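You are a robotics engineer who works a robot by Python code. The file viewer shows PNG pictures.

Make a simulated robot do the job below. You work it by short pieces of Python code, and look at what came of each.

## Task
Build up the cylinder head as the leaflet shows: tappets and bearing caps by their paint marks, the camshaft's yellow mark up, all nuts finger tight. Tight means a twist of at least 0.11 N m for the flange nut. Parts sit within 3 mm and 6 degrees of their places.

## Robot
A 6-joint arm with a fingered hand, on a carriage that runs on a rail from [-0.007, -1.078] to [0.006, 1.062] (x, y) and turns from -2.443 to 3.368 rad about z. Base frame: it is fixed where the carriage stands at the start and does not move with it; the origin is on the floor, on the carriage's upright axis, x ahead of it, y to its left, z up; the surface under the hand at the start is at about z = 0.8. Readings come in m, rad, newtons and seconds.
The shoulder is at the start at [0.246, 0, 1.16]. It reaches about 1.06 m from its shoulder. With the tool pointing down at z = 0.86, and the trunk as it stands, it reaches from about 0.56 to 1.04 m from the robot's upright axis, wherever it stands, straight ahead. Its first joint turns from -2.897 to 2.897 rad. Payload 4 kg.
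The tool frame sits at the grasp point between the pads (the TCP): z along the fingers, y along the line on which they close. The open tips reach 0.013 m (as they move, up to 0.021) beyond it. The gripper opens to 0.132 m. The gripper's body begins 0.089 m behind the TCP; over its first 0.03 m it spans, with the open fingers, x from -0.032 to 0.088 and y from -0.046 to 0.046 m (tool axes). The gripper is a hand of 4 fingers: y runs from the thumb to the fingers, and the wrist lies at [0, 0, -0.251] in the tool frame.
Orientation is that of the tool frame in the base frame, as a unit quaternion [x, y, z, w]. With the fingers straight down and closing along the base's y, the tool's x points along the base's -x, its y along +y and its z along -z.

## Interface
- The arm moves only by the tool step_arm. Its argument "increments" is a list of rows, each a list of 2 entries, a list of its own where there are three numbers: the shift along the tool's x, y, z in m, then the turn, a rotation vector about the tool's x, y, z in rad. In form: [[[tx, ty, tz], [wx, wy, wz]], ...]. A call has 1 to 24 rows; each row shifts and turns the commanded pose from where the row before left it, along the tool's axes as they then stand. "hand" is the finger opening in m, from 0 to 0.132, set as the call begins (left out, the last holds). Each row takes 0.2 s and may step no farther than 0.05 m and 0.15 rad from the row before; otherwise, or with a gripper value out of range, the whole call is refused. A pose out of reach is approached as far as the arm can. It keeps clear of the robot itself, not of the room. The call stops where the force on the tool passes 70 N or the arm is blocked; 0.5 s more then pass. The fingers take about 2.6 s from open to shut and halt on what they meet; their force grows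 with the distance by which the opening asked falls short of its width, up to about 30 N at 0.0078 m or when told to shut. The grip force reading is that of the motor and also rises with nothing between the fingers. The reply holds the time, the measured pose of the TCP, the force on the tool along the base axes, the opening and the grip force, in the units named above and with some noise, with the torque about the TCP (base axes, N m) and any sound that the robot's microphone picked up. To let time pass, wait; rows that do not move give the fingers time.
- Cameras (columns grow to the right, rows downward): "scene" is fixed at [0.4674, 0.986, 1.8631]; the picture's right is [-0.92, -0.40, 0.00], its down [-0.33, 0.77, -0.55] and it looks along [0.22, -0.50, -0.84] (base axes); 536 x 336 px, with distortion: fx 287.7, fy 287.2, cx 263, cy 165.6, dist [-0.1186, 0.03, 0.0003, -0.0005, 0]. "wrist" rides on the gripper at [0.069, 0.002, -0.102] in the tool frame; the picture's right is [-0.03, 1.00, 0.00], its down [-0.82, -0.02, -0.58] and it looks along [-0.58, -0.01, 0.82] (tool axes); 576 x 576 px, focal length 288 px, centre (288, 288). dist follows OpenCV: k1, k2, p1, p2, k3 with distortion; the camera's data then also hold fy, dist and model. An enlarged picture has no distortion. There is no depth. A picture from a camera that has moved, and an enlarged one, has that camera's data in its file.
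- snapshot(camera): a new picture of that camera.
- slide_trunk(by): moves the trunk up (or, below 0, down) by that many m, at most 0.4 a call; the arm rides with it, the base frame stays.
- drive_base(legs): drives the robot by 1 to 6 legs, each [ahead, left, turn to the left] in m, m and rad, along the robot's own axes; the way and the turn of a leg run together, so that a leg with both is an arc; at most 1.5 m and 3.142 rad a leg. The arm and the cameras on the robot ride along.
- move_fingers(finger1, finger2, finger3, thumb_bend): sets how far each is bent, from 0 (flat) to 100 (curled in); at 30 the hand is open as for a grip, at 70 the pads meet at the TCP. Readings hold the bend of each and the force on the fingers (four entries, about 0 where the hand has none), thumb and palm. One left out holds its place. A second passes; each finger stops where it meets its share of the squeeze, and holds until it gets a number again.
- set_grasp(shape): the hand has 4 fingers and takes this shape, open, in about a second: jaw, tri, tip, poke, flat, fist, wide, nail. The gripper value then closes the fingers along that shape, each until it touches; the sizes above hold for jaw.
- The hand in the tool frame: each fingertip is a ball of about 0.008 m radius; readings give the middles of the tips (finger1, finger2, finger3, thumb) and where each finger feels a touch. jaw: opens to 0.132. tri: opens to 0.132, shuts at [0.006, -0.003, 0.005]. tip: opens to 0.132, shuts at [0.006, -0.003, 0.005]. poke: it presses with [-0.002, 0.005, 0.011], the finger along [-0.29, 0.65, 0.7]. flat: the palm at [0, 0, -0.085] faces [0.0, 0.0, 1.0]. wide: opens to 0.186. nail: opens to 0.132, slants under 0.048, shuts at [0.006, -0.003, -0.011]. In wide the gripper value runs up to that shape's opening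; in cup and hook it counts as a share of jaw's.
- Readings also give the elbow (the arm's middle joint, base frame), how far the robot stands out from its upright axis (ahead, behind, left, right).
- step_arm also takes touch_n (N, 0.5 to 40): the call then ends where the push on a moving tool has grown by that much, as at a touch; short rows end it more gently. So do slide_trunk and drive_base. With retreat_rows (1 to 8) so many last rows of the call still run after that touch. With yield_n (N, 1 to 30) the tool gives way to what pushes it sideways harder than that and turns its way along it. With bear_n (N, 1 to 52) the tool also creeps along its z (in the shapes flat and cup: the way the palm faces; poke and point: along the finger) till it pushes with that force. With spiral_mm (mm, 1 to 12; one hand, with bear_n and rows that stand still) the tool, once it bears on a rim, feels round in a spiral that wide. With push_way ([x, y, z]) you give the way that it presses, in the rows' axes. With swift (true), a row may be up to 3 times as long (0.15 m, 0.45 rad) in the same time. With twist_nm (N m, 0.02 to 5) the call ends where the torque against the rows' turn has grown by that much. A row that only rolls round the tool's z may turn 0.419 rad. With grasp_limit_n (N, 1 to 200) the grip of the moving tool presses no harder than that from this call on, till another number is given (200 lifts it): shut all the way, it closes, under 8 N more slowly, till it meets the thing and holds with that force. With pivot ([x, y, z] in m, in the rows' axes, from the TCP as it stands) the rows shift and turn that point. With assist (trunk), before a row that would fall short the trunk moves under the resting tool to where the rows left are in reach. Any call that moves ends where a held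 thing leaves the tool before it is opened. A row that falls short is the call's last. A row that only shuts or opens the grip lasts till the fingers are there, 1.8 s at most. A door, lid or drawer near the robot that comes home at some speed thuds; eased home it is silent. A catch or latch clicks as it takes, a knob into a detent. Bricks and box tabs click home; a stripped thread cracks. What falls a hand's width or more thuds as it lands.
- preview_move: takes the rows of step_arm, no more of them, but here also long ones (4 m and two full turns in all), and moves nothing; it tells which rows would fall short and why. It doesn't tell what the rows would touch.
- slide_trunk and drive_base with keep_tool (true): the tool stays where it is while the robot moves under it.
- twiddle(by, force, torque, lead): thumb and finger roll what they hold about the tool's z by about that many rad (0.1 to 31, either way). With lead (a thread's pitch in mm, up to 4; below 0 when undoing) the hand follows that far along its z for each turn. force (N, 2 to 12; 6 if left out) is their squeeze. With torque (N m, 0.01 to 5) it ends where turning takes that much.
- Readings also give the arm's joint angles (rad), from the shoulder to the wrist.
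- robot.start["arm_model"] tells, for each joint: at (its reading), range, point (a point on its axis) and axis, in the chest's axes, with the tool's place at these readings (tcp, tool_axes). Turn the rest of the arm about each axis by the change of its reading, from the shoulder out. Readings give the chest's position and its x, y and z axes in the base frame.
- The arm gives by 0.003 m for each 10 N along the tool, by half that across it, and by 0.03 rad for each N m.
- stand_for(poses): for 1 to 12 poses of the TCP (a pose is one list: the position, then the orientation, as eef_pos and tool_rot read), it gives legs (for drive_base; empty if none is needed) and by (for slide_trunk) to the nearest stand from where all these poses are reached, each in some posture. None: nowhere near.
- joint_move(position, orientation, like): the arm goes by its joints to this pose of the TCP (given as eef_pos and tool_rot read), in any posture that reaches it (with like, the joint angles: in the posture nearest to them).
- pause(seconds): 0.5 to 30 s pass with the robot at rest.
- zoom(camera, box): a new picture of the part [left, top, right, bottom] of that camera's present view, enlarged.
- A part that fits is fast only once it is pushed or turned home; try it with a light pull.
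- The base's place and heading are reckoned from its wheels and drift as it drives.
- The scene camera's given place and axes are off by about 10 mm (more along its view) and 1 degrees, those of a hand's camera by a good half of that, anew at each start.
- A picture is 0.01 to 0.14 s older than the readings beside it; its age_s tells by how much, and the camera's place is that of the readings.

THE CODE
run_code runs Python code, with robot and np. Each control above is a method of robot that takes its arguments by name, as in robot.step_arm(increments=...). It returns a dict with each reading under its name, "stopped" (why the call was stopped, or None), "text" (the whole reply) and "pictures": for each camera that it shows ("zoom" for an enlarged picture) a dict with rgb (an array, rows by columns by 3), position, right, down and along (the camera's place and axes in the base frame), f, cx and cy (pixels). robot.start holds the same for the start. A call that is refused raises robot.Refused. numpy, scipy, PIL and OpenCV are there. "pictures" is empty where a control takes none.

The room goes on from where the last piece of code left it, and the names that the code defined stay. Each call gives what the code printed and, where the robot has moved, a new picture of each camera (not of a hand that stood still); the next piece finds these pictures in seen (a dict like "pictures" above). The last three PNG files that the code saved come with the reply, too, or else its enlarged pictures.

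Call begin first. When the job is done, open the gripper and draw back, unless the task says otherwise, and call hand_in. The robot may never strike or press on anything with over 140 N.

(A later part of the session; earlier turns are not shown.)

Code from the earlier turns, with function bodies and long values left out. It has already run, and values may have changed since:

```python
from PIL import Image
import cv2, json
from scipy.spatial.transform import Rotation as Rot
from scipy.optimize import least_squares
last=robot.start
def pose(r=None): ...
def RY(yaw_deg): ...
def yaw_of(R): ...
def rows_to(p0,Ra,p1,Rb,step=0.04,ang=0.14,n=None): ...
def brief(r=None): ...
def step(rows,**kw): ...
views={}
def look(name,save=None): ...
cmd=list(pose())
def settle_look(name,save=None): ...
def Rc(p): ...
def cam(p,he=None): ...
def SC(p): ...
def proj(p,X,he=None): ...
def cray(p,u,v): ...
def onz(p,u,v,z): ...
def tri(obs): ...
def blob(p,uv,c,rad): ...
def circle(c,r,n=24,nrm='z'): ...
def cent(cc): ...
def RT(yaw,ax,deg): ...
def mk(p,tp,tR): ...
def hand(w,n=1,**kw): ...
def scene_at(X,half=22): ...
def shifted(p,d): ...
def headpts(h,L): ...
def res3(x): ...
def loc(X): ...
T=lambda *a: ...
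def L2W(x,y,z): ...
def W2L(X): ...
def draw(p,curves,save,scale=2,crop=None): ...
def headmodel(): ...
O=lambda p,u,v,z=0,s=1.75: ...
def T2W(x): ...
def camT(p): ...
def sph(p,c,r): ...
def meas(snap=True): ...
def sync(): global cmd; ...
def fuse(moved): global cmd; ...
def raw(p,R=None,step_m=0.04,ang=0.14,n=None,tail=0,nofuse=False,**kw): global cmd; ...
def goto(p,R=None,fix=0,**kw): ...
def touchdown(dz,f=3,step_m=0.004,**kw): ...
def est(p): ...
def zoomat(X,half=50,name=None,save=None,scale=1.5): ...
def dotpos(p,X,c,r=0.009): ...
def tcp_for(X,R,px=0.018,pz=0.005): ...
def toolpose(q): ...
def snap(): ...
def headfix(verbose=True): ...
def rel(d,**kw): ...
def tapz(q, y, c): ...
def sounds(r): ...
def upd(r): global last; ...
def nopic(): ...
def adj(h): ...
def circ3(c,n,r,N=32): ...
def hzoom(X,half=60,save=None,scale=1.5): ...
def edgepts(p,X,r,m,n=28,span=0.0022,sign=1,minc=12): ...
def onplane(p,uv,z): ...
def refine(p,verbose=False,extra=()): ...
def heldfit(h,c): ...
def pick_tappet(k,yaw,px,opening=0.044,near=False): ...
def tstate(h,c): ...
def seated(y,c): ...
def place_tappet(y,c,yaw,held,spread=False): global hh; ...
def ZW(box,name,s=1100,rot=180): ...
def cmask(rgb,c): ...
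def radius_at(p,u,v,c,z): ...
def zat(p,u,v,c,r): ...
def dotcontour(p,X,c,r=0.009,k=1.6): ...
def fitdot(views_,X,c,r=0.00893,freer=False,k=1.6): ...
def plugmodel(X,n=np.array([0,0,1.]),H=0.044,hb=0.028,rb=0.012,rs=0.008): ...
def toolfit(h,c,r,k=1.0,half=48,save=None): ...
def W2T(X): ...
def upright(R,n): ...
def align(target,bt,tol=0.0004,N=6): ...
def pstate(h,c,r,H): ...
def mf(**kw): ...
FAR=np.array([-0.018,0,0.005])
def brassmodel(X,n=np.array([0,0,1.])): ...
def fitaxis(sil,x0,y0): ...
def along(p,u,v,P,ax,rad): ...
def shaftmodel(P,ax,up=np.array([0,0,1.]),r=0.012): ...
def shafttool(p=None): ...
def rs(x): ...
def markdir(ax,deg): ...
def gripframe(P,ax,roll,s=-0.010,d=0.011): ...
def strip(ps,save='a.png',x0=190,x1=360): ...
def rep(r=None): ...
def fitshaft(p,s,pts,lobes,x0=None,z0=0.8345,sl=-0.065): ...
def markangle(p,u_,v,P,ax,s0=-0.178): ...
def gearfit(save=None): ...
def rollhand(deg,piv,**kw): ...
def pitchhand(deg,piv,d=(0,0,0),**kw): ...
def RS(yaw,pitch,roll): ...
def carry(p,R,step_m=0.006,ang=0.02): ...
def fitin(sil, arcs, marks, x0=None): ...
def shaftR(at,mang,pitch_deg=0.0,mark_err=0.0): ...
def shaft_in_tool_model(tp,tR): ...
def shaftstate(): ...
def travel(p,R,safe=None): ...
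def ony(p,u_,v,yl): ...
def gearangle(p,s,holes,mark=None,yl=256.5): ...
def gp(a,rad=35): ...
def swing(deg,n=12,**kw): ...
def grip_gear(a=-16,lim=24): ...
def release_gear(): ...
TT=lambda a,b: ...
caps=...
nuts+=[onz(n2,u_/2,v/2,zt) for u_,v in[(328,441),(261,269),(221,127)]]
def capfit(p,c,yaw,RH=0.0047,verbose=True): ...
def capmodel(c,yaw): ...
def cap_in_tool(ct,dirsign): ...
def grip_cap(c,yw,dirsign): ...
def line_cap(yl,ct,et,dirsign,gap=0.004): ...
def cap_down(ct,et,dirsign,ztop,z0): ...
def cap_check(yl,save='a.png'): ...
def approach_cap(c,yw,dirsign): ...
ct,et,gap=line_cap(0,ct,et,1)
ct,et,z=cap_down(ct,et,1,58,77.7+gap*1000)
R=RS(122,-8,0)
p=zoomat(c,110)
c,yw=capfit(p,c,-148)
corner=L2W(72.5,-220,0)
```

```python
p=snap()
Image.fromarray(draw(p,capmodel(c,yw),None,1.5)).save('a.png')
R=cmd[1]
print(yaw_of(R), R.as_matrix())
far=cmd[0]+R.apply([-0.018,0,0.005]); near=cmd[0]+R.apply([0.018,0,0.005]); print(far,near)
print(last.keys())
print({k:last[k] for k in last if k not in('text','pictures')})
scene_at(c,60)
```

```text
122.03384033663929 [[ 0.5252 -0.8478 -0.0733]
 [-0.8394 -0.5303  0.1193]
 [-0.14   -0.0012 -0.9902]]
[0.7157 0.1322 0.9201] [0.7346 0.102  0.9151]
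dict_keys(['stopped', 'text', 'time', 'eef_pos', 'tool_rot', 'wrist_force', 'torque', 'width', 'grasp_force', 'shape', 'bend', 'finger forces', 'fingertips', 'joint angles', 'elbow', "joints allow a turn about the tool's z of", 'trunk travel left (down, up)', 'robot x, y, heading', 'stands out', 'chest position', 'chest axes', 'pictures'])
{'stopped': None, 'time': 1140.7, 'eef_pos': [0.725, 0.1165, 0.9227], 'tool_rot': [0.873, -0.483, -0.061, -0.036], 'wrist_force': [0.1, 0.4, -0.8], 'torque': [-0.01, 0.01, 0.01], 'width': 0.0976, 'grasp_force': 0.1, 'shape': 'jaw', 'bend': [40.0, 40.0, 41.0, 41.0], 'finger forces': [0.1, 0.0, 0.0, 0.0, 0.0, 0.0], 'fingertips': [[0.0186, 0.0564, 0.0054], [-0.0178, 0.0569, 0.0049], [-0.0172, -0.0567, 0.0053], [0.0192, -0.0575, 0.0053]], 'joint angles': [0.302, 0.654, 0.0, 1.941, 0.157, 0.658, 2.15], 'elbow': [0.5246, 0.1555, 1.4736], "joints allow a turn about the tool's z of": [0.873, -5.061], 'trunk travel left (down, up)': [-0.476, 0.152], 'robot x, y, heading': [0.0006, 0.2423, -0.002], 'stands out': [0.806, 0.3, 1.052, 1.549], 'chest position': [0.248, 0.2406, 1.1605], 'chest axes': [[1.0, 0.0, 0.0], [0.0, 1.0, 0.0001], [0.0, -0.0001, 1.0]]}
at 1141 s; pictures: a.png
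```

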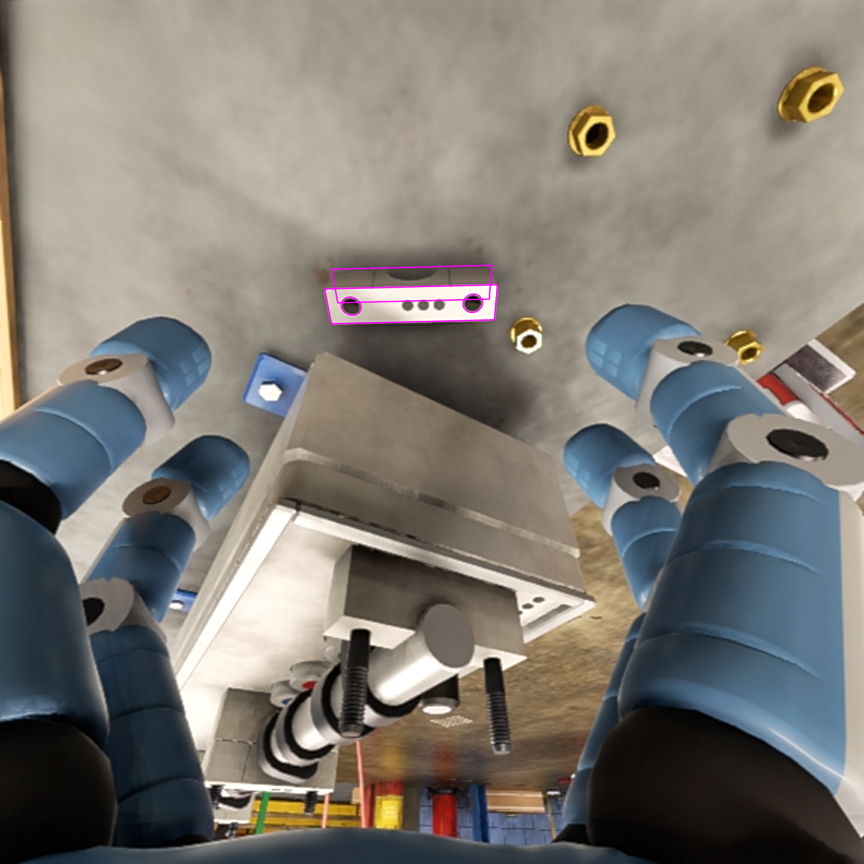

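```python
R=RS(121.8,-8,0)
tgt=tcp_for([c[0],c[1],0.845],R,px=-0.018)
r=goto(tgt,R,step_m=0.008,touch_n=3); rep()
p=snap(); Image.fromarray(draw(p,capmodel(c,yw),None,1.5)).save('a.png')
```

```text
[0.7255, 0.1162, 0.8483] None [-0.02, -0.02, 0.05] [0.0, 0.0, 0.1, 0.0, 0.0] [(56.4, 5.4), (56.9, 4.9), (-56.7, 5.3), (-57.5, 5.3)] None
at 1144 s; pictures: scene, wrist, a.png
```

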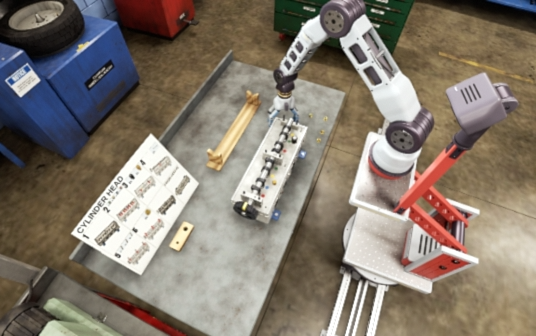

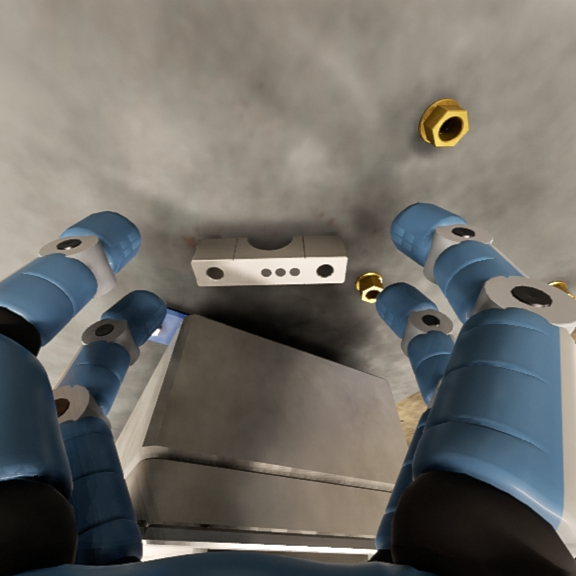

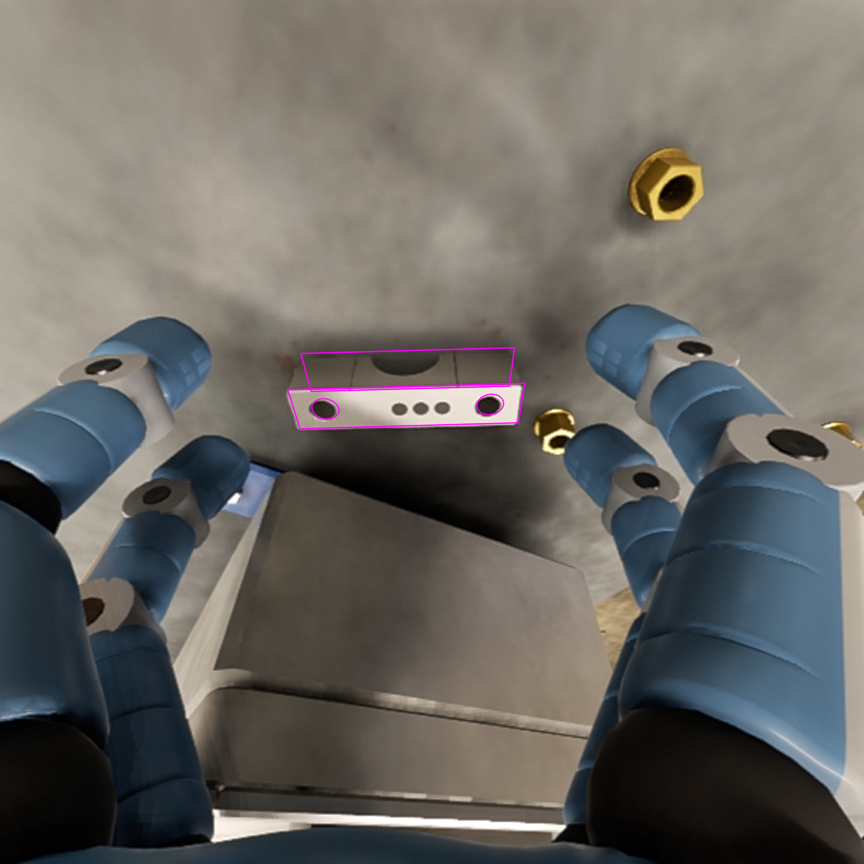

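```python
tgt=tcp_for([c[0],c[1],0.8160],R,px=-0.018)
r=goto(tgt,R,step_m=0.005,touch_n=3); rep()
if not r['stopped']:
    hand(0.07,2,grasp_limit_n=12); hand(0.07,3); rep()
p=snap(); Image.fromarray(draw(p,capmodel(c,yw),None,1.5)).save('a.png')
```

```text
[0.7245, 0.1164, 0.8193] None [0.0, 0.01, 0.01] [0.0, 0.0, 0.0, 0.1, 0.1] [(56.4, 5.4), (56.9, 4.9), (-56.7, 5.3), (-57.5, 5.3)] None
[0.7243, 0.1165, 0.8191] [0.07, 0.05, -0.53] [-0.04, -0.01, -0.05] [0.1, 6.2, 6.3, 0.0, 0.1] [(42.6, 5.6), (46.4, 5.5), (-45.7, 5.3), (-43.0, 5.7)] None
at 1149 s; pictures: scene, wrist, a.png
```

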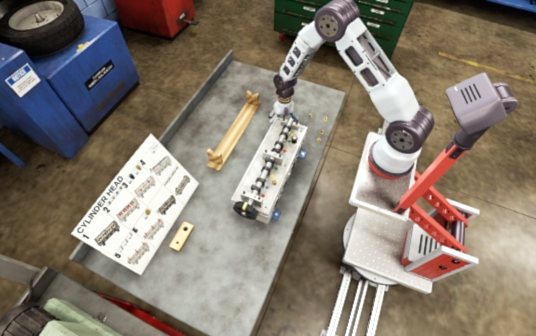

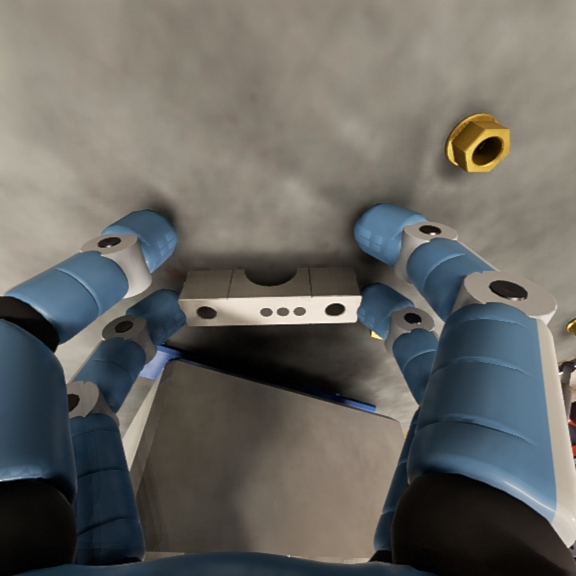

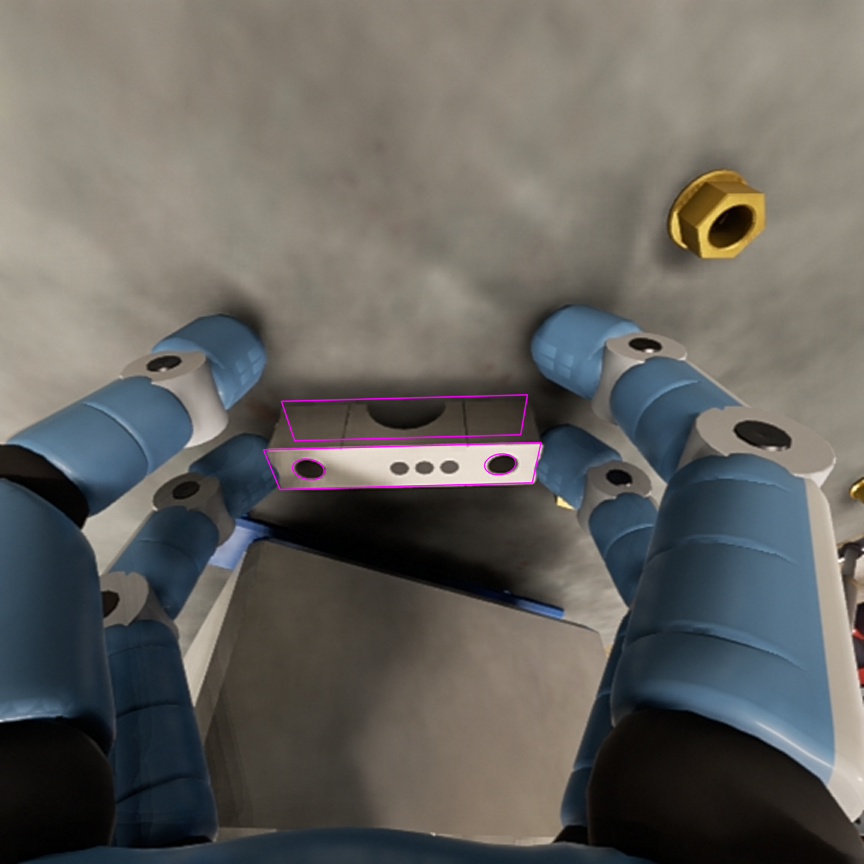

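```python
z0=cmd[0][2]
r=goto(cmd[0]+[0,0,0.008],step_m=0.003,touch_n=5); rep()
p=snap(); Image.fromarray(p['rgb']).save('a.png')
r=goto(cmd[0]+[0.02,-0.04,0.0],step_m=0.01,touch_n=4); rep()
r=goto(np.array([0.77,0.0,cmd[0][2]]),step_m=0.015,touch_n=4); rep()
```

```text
[0.7232, 0.1153, 0.8273] None [-0.01, -0.03, 0.0] [0.0, 8.4, 8.4, 0.1, 0.0] [(42.6, 5.6), (45.2, 4.6), (-45.7, 5.3), (-43.0, 5.7)] None
[0.7432, 0.0749, 0.8266] None [0.01, -0.02, -0.01] [0.0, 13.9, 13.9, 0.0, 0.1] [(42.6, 5.6), (45.2, 4.6), (-44.7, 5.7), (-43.0, 5.7)] None
[0.7708, -0.0001, 0.8271] None [0.01, -0.05, 0.02] [0.1, 19.5, 19.5, 0.1, 0.0] [(42.6, 5.6), (45.2, 4.6), (-44.7, 5.7), (-43.0, 5.7)] None
at 1156 s; pictures: scene, wrist, a.png
```

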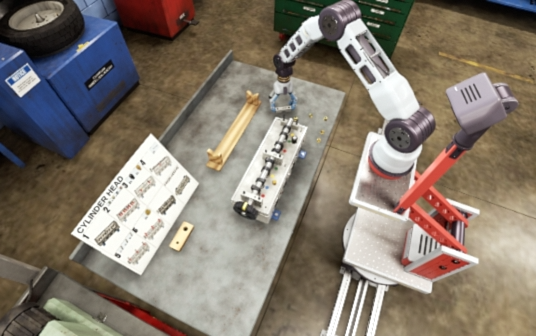

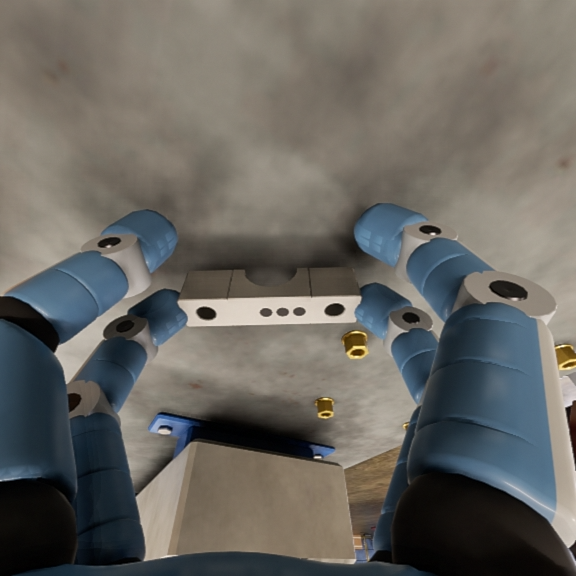

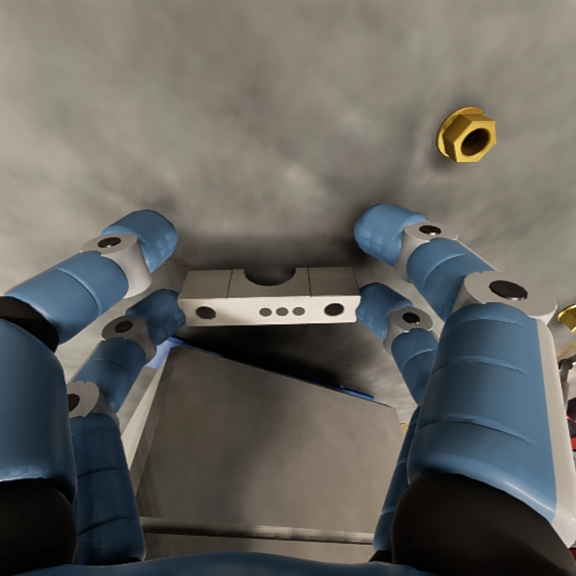

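```python
r=goto([cmd[0][0],cmd[0][1],z0-0.002],step_m=0.002,touch_n=2.5); rep()
c=T2W([-0.018,0,0.005]); c[2]=0.820
hand(0.1,5); sync(); goto(cmd[0]+[0,0,0.05],step_m=0.01)
p=zoomat(c,110); c,yw=capfit(p,c,yw)
c,yw=approach_cap(c,yw,1)
```

```text
STOP: stopped in row 5: the force on the tool changed by as much as was asked; the commanded pose now lies on the row's line, as far along as the tool got
[0.7706, 0.0004, 0.8183] None [0.06, -0.05, 0.02] [0.1, 20.9, 20.6, 0.0, 0.0] [(42.6, 5.6), (45.2, 4.6), (-44.7, 5.7), (-43.0, 5.7)] stopped in row 5: the force on the tool changed by as much as was asked; the commanded pose now lies on the row's line, as far along as the tool got
cap [0.7606 0.0151 0.8195] yaw -148.10 r 4.52 [40, 40] 0.054
cap [0.7617 0.0152 0.8188] yaw -147.99 r 4.45 [40, 40] 0.069
cap [0.7619 0.0151 0.819 ] yaw -147.97 r 4.47 [40, 40] 0.042
at 1177 s; pictures: scene, wrist, b.png
```

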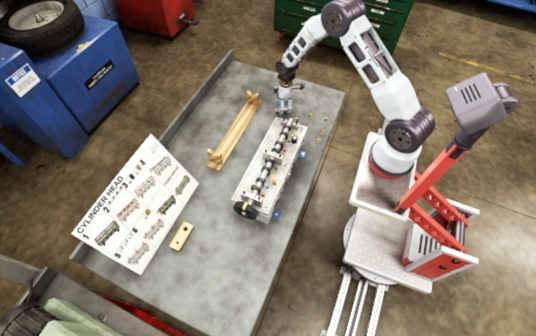

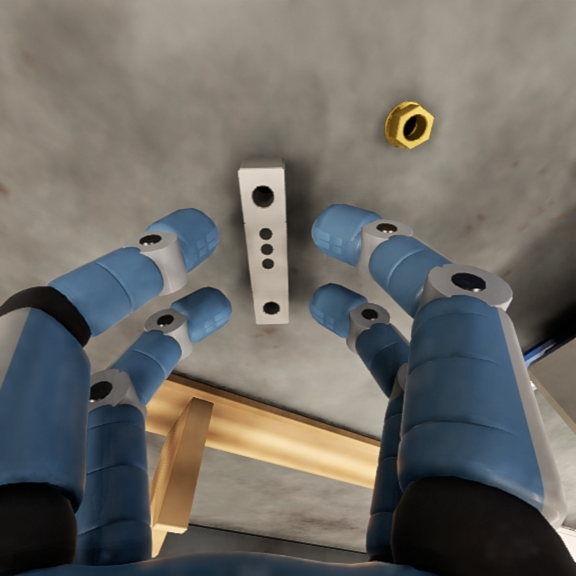

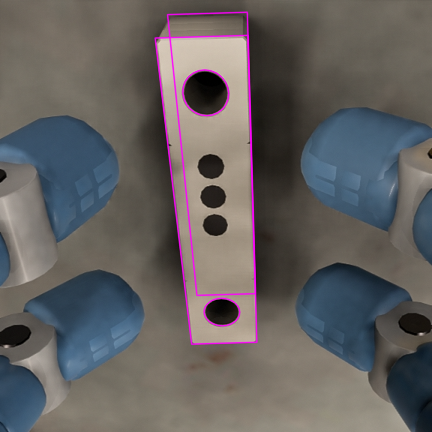

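```python
ct,et=grip_cap(c,yw,1)
ct,et,gap=line_cap(-195,ct,et,1); print(gap)
```

```text
[0.7603, 0.0147, 0.8194] [-0.13, 0.16, 0.08] [0.0, -0.01, 0.01] [12.3, 11.7, 11.6, 0.0, 12.4] [(15.1, 4.8), (13.8, 4.3), (-14.2, 4.6), (-13.9, 4.5)] None
held [-0.0001  0.0005 -0.0007] [0.9998 0.0188 0.0004]
[0.7611, 0.0148, 0.8487] None [0.01, 0.01, -0.05] [12.2, 11.9, 11.6, 0.1, 12.3] [(15.1, 4.8), (13.8, 4.3), (-14.2, 4.6), (-13.9, 4.5)] None
dots [(0, 28), (1, 18), (2, 24), (3, 28)] [-0.8428 -0.2973  0.4387  0.5093  0.2423  1.1727] 0.19467015544127503
 cap at [  -1.0478 -195.6984   83.645 ] yaw err -0.10
 cap at [  -0.3079 -194.323    83.2913] yaw err 0.29
 cap at [  -0.0697 -195.3479   84.0817] yaw err -0.17
0.006381682821316126
at 1189 s; pictures: scene, wrist, a.png
```

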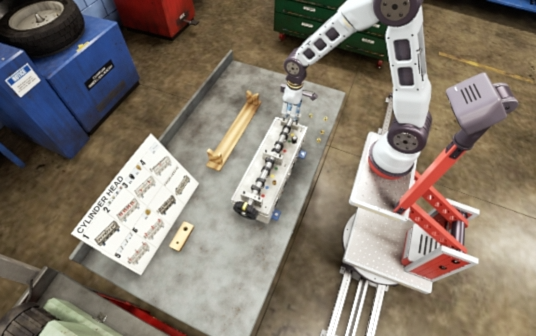

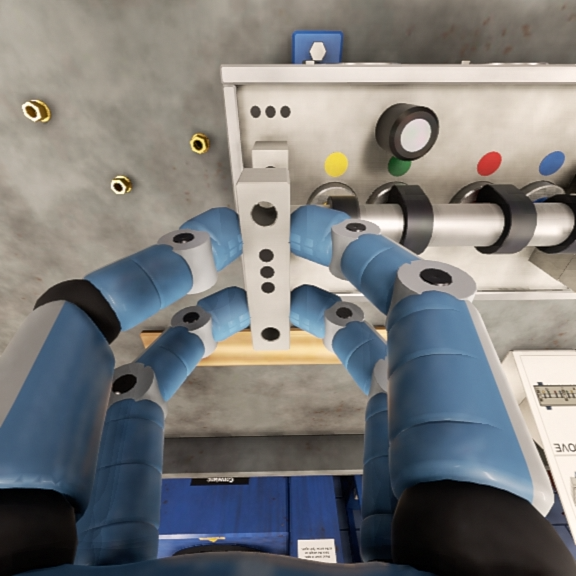

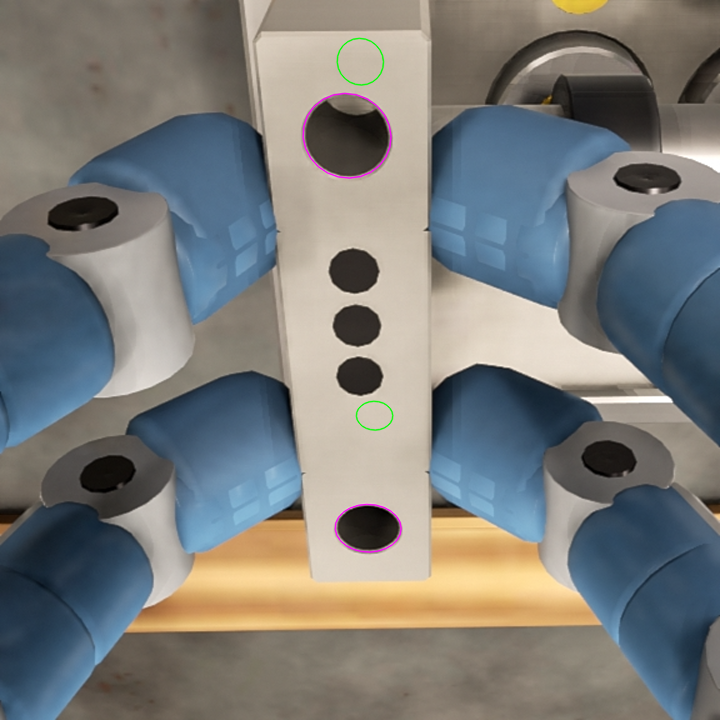

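```python
ct,et,z=cap_down(ct,et,1,58,77.7+gap*1000)
p=zoomat(T2W(ct),110,save='a.png',scale=1.25)
```

```text
[0.6709, 0.1916, 0.9764] None [-0.01, -0.01, -0.01] [11.9, 12.5, 12.4, 0.0, 12.3] [(15.1, 4.8), (14.4, 3.2), (-14.2, 4.6), (-13.9, 4.5)] None
 cap at [  -0.3307 -195.3126   57.9639] [-0.0002  0.0004 -0.0009] [ 0.9998  0.0222 -0.    ]
at 1193 s; pictures: scene, wrist, a.png
```

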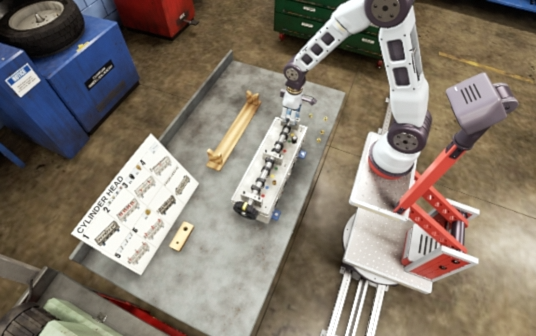

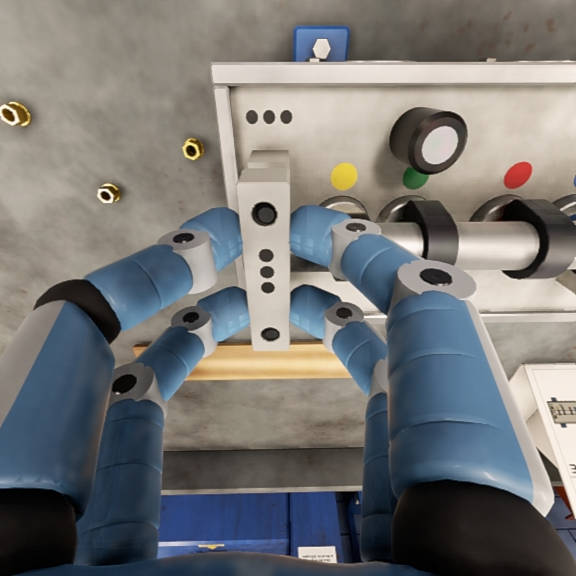

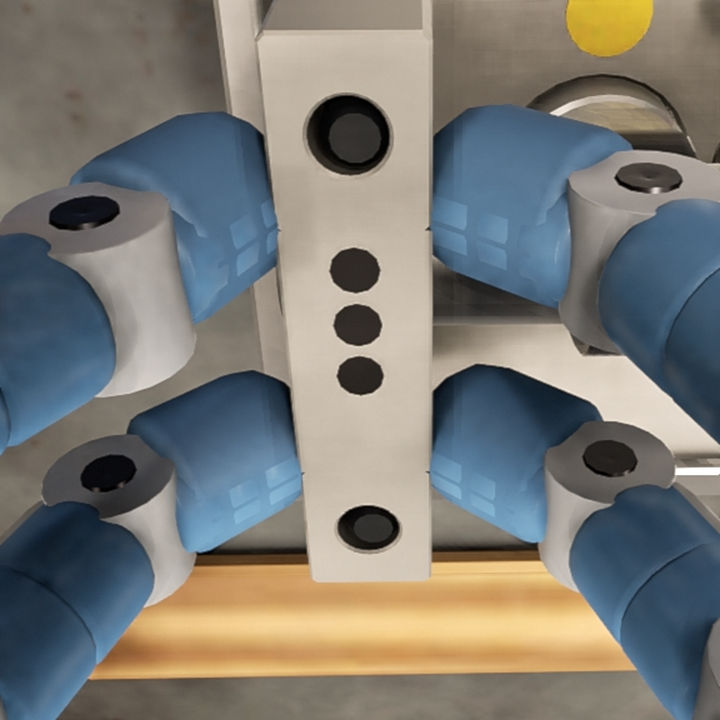

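```python
r=rel([0,0,-0.007],touch_n=2.5,step_m=0.0012,tail=1); rep()
hand(0.024,4); sync(); goto(cmd[0]+[0,0,0.035],step_m=0.008)
hand(0.06); goto(L2W(30,-195,110),fix=1); p=cap_check(-195)
```

```text
[0.67, 0.1936, 0.9711] None [-0.01, -0.02, -0.02] [11.9, 12.6, 12.4, 0.0, 12.4] [(15.1, 4.8), (14.4, 3.2), (-14.2, 4.6), (-13.9, 4.5)] None
at 1200 s; pictures: scene, wrist, a.png
```

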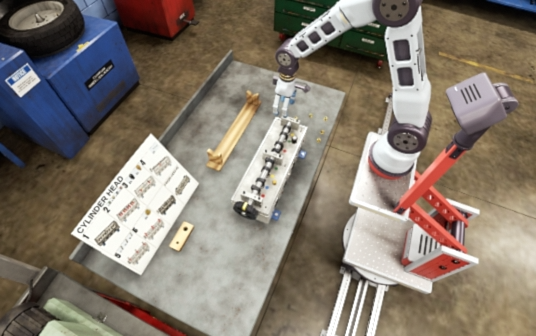

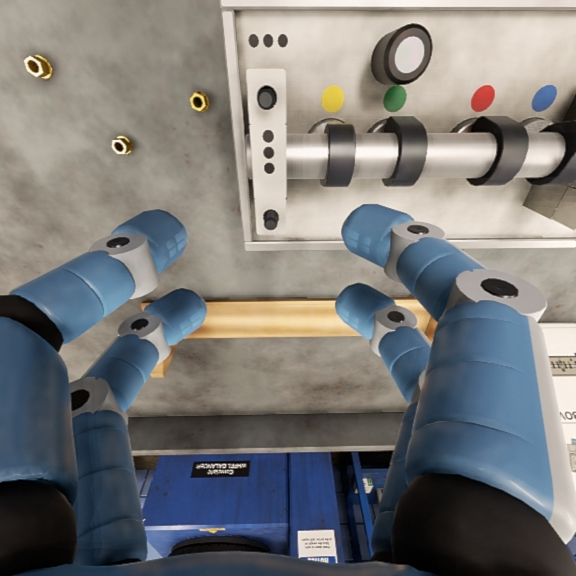

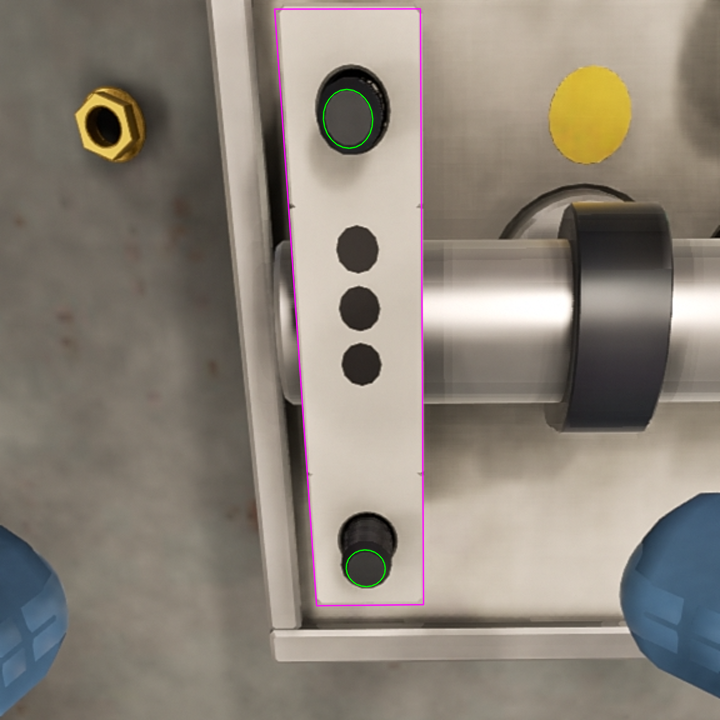

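```python
hand(0.1); travel(L2W(0,300,100),RY(-90.3)); goto(L2W(0,300,90),fix=1); p=zoomat(L2W(0,250,35),90,save='a.png',scale=1.5)
```

```text
at 1210 s; pictures: scene, wrist, a.png
```

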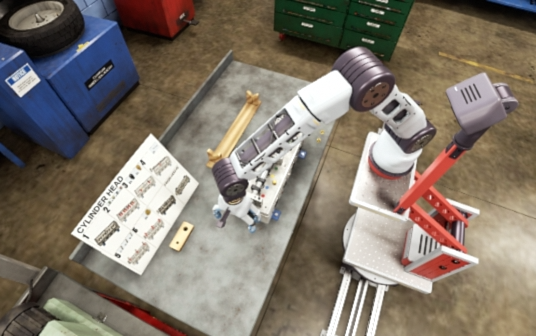

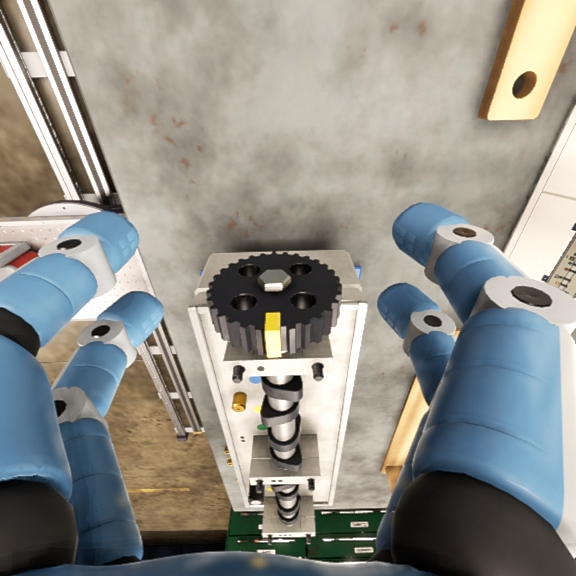

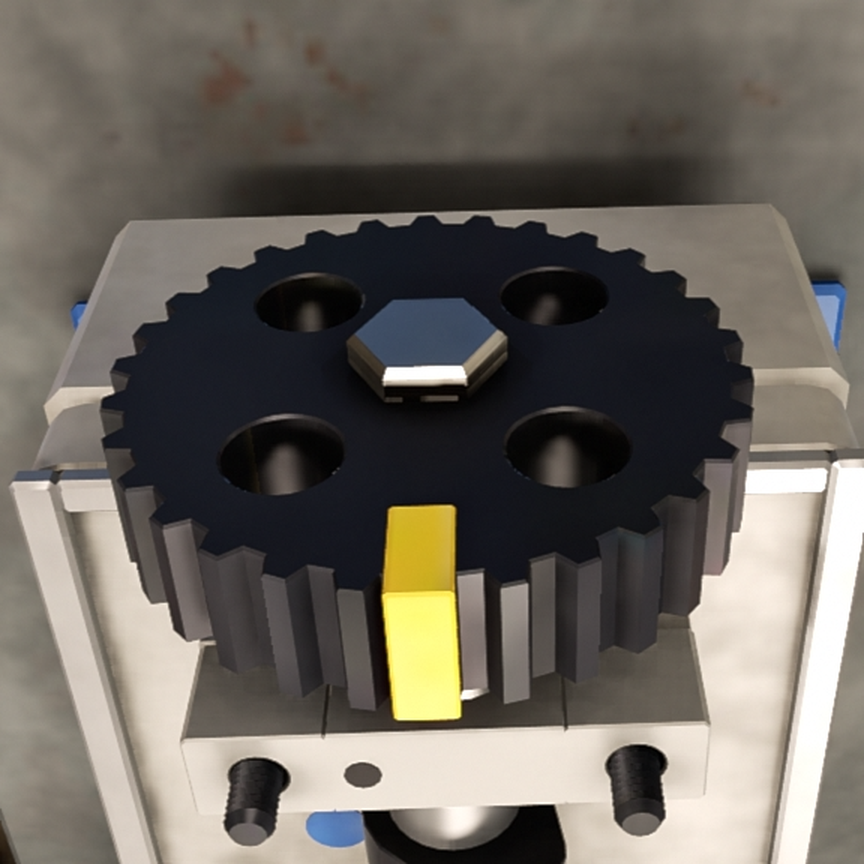

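```python
gearangle(p,1.5,[(310,302),(554,295),(281,454),(568,446)],(420,550))
print(nuts)
n0=np.array([0.686,0.0384,0.81])
R=RY(0); hand(0.04)
travel(tcp_for(n0+[0,0,0.05],R),R); goto(tcp_for(n0+[0,0,0.03],R),R,fix=1)
p=zoomat(n0,48,save='a.png',scale=1.5)
```

```text
centre [-0.2827 28.8314] radii [25.9694 26.1147 26.1804 26.0636] angle [-0.2615  0.103  -0.1039 -0.1162] -0.09463191616987388
mark -0.05514397869844097
[array([ 0.6229, -0.0125,  0.808 ]), array([0.6501, 0.1233, 0.8068]), array([0.686 , 0.0384, 0.8113]), array([ 0.5481, -0.0204,  0.8087]), array([0.5394, 0.0683, 0.8087]), array([0.5406, 0.1231, 0.8087])]
at 1219 s; pictures: scene, wrist, a.png
```

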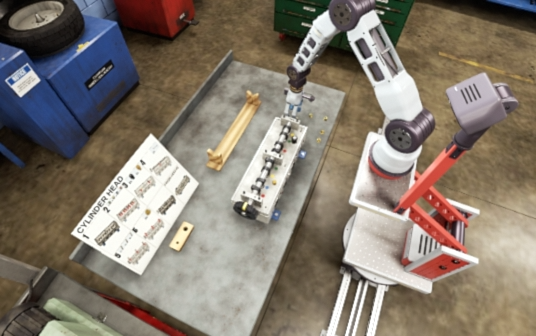

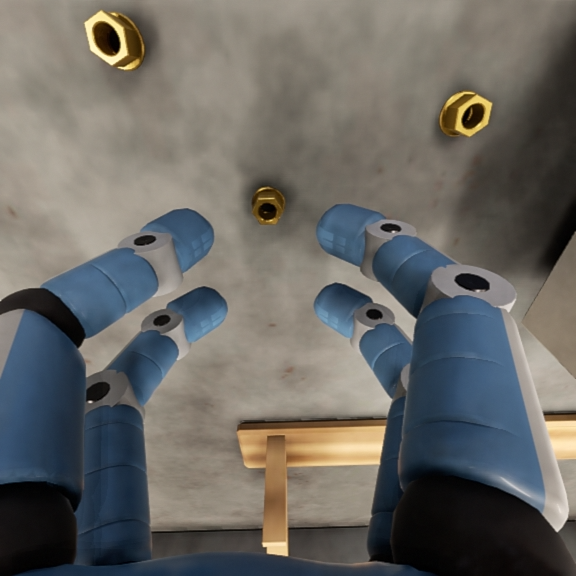

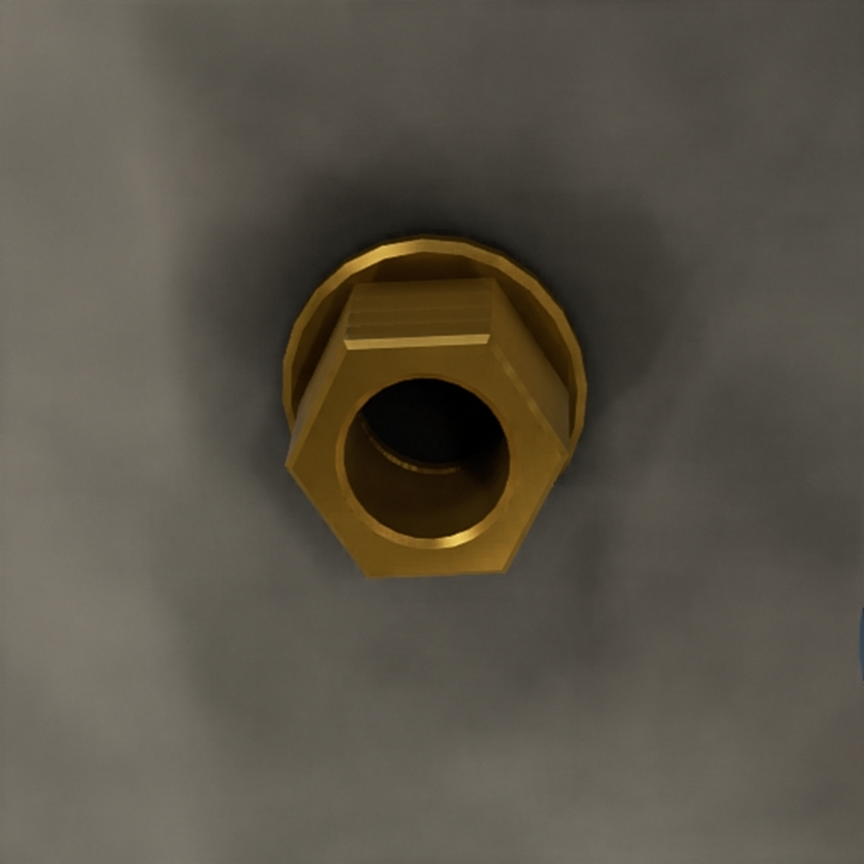

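```python
from scipy.spatial import ConvexHull
def goldmask(rgb):
    a=cv2.GaussianBlur(rgb.astype(np.float32),(0,0),0.8); return (a[...,0]-a[...,2])/(a[...,0]+a[...,2]+20)
def nutcontour(p,X,th=0.22):
    m=goldmask(p['rgb']); b=(m>th).astype(np.uint8); b=cv2.morphologyEx(b,cv2.MORPH_CLOSE,np.ones((5,5),np.uint8))
    cs,_=cv2.findContours(b,cv2.RETR_EXTERNAL,cv2.CHAIN_APPROX_NONE); uv=proj(p,X)[0]
    cs=[c_[:,0,:].astype(float)+.5 for c_ in cs if cv2.contourArea(c_)>800]
    c_=min(cs,key=lambda c_:np.linalg.norm(c_.mean(0)-uv)); return c_[::4]
ND=dict(rf=0.0089,hf=0.0015,rc=0.0075,h=0.011)
def nutparts(b,yaw,D=None,ax=None):
    D=D or ND; Rr=Rot.identity() if ax is None else ax
    t=np.linspace(0,2*np.pi,36,endpoint=False); ci=np.column_stack([np.cos(t),np.sin(t),0*t]); a=np.radians(yaw+30+60*np.arange(6)); hx=np.column_stack([np.cos(a),np.sin(a),0*a])
    L=[ci*D['rf'],ci*D['rf']+[0,0,D['hf']],hx*D['rc']+[0,0,D['hf']],hx*D['rc']+[0,0,D['h']],ci*0.0044+[0,0,D['h']]]
    return [np.array(b)+Rr.apply(l) for l in L]
def sdpoly(P,pts):
    H=ConvexHull(P); return (pts@H.equations[:,:2].T+H.equations[:,2]).max(1)
def nutres(p,pts,b,yaw,D=None,ax=None):
    L=nutparts(b,yaw,D,ax)
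    return np.minimum(sdpoly(proj(p,np.vstack(L[:2])),pts),sdpoly(proj(p,np.vstack(L[2:4])),pts))
V=[p]
for d in ([0.06,0,0.03],[0.05,0.03,0.02],[0.0,0,0.012],[-0.03,0,0.03]):
    goto(tcp_for(n0+d,R),R,tail=1); V.append(zoomat(n0,48))
C=[nutcontour(v,n0) for v in V]
def rs(x):
    D=dict(rf=x[0],hf=x[1],rc=x[2],h=x[3])
    return np.concatenate([nutres(v,c_,[x[5+2*i],x[6+2*i],0.8],x[4],D) for i,(v,c_) in enumerate(zip(V,C))])
s=least_squares(rs,np.r_[.0089,.0015,.0075,.011,0,np.tile(n0[:2],len(V))],x_scale=[.001]*4+[10]+[.001]*(2*len(V)),loss='soft_l1')
print(s.x[:4]*1000,s.x[4],s.x[5:].reshape(-1,2),np.std(s.fun))
D=dict(rf=s.x[0],hf=s.x[1],rc=s.x[2],h=s.x[3])
ims=[draw(v,nutparts([s.x[5+2*i],s.x[6+2*i],.8],s.x[4],D),None,0.8) for i,v in enumerate(V)]
Image.fromarray(np.vstack([np.hstack(ims[:2]),np.hstack(ims[3:5])])).save('a.png')
```

```text
[ 8.4567  0.9529  7.4591 11.1958] 0.6043048778278737 [[0.6871 0.0381]
 [0.6867 0.0382]
 [0.6875 0.039 ]
 [0.6869 0.038 ]
 [0.6864 0.039 ]] 0.6410174023573207
at 1222 s; pictures: scene, wrist, a.png
```

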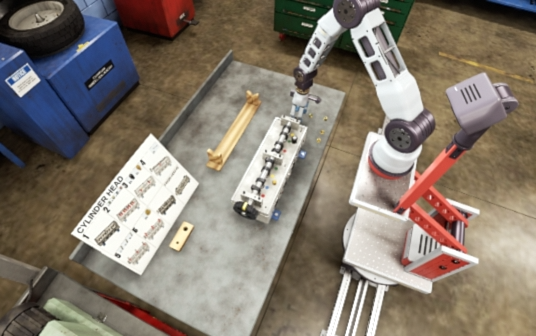

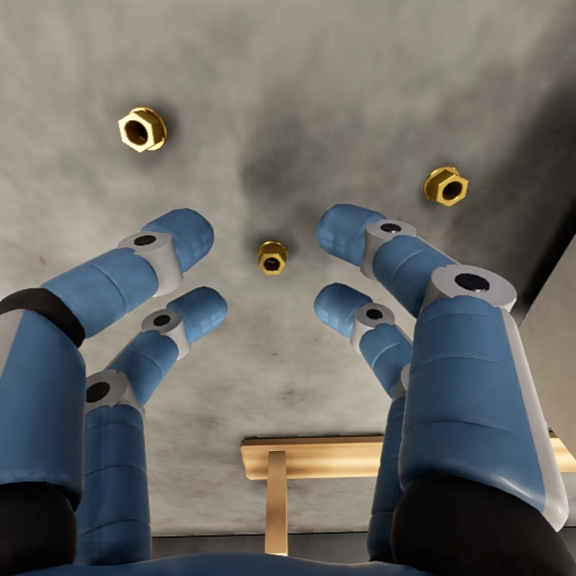

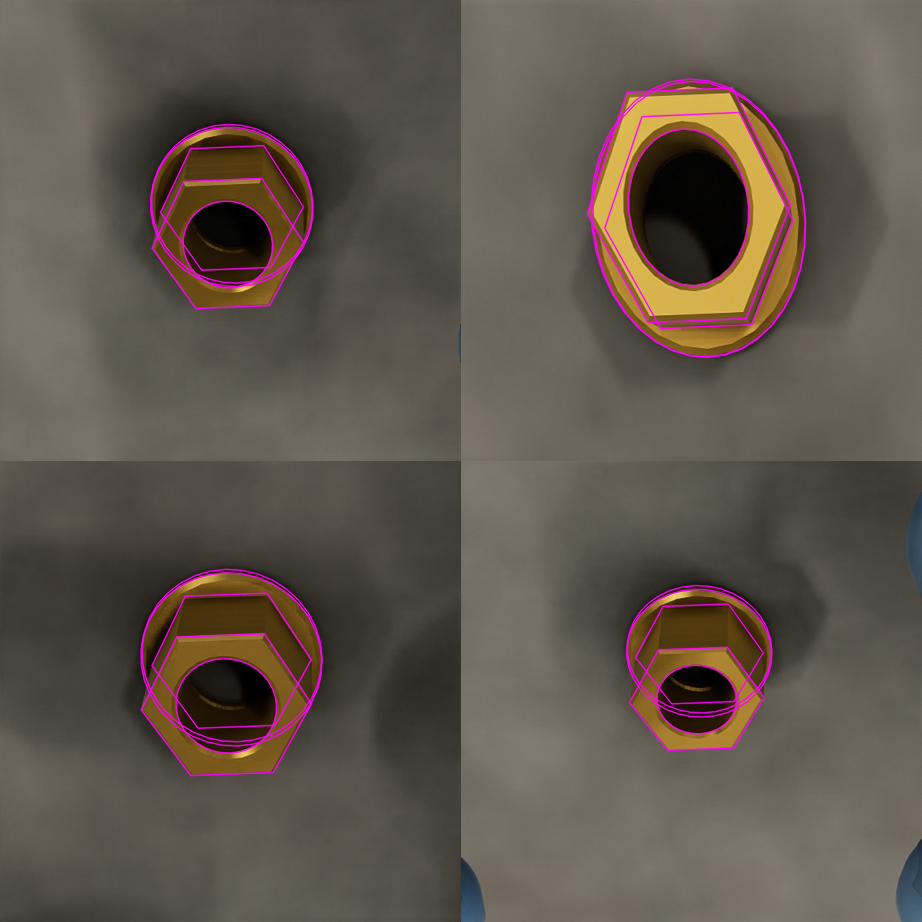

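```python
ND=dict(rf=0.00846,hf=0.001,rc=0.00746,h=0.0112)
def nutfit(b,yaw=None,show=None,half=48):
    p=zoomat(np.array(b)+[0,0,0.005],half); c_=nutcontour(p,np.array(b)+[0,0,0.005])
    b0=onplane(p,c_.mean(0)[None],b[2]+0.005)[0]
    S=[least_squares(lambda x:nutres(p,c_,[x[0],x[1],b[2]],x[2]),[b0[0],b0[1],y0],x_scale=[.001,.001,10],loss='soft_l1') for y0 in ((0,20,40) if yaw is None else (yaw,))]
    s=min(S,key=lambda s:s.cost); b=np.array([s.x[0],s.x[1],b[2]]); print('nut',b,'yaw %.1f'%(s.x[2]%60),'rms %.2f'%np.std(s.fun))
    if show: draw(p,nutparts(b,s.x[2]),show,0.8)
    return b,s.x[2]%60
r=upd(robot.set_grasp(shape='tip')); print(r['text'])
hand(0.03,2); print(last['fingertips'])
nb=np.array([0.687,0.0383,0.8]); R=RY(-29.4)
goto(tcp_for(nb+[0,0,0.025],R),R,fix=1); nb,ny=nutfit(nb,0.6,'b.png')
```

```text
time: 1223.1
eef_pos: [0.6748, 0.0396, 0.846]
tool_rot: [-0.001, 1.0, 0.0, 0.0]
wrist_force: [0.3, -0.7, -0.1]
torque: [0.02, 0.02, 0.02]
width: 0.1212
grasp_force: 0.1
shape: tip
bend: [31.0, 31.0, 31.0, 34.0]
finger forces: [0.0, 0.0, 0.0, 0.0, 0.1, 0.1]
fingertips: [[0.0181, 0.0726, 0.0062], [-0.0175, 0.0725, 0.0058], [-0.0181, -0.0739, 0.0063], [0.0185, -0.0724, 0.0052]]
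joint angles: [0.443, 0.752, 0.0, 2.079, -0.002, 0.311, -2.012]
elbow: [0.5326, 0.1046, 1.4415]
trunk travel left (down, up): [-0.476, 0.152]
robot x, y, heading: [0.0006, 0.2423, -0.002]
stands out: [0.732, 0.3, 1.052, 1.549]
chest position: [0.2479, 0.2407, 1.1605]
chest axes: [[1.0, 0.0001, 0.0], [-0.0001, 1.0, 0.0], [0.0, 0.0, 1.0]]
[[0.0181, 0.0215, 0.005], [-0.018, 0.0216, 0.005], [-0.0177, -0.0219, 0.0049], [0.018, -0.024, 0.0053]]
nut [0.6868 0.0384 0.8   ] yaw 0.4 rms 0.46
at 1227 s; pictures: scene, wrist, b.png
```

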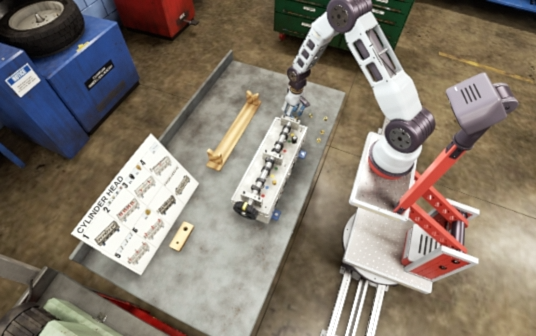

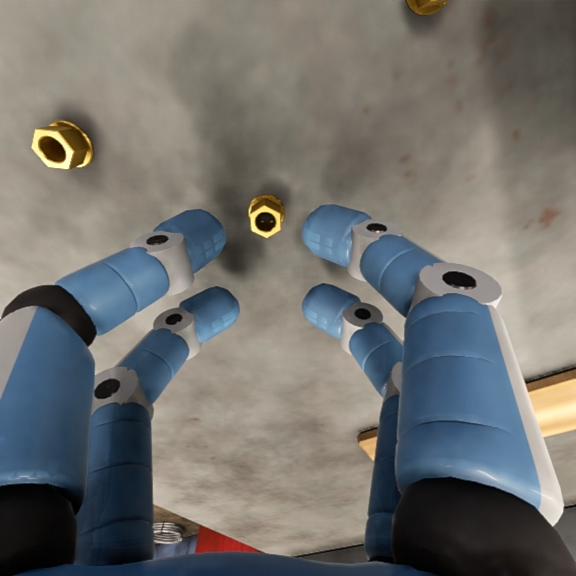

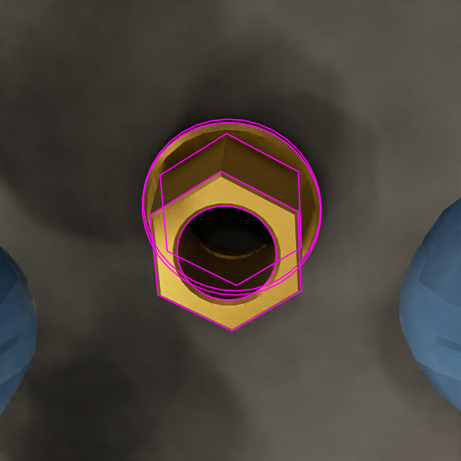

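```python
r=raw(tcp_for(nb+[0,0,0.006],R),R,step_m=0.002,touch_n=2); rep(); print(cmd[0])
sync(); print(cmd[0])
nb,ny=nutfit(nb,0.6,'b.png'); print(W2T(nb))
```

```text
[0.7023, 0.0298, 0.8129] None [0.01, -0.03, 0.0] [0.0, 0.3, 0.2, 0.0, 0.1] [(22.6, 4.0), (21.6, 5.0), (-21.9, 4.9), (-22.9, 4.4)] stopped in row 10: the force on the tool changed by as much as was asked; the commanded pose now lies on the row's line, as far along as the tool got
[0.7029 0.0293 0.814 ]
[0.7029 0.0293 0.814 ]
nut [0.6873 0.0384 0.8   ] yaw 0.6 rms 0.50
[0.0181 0.0003 0.014 ]
at 1230 s; pictures: scene, wrist, b.png
```

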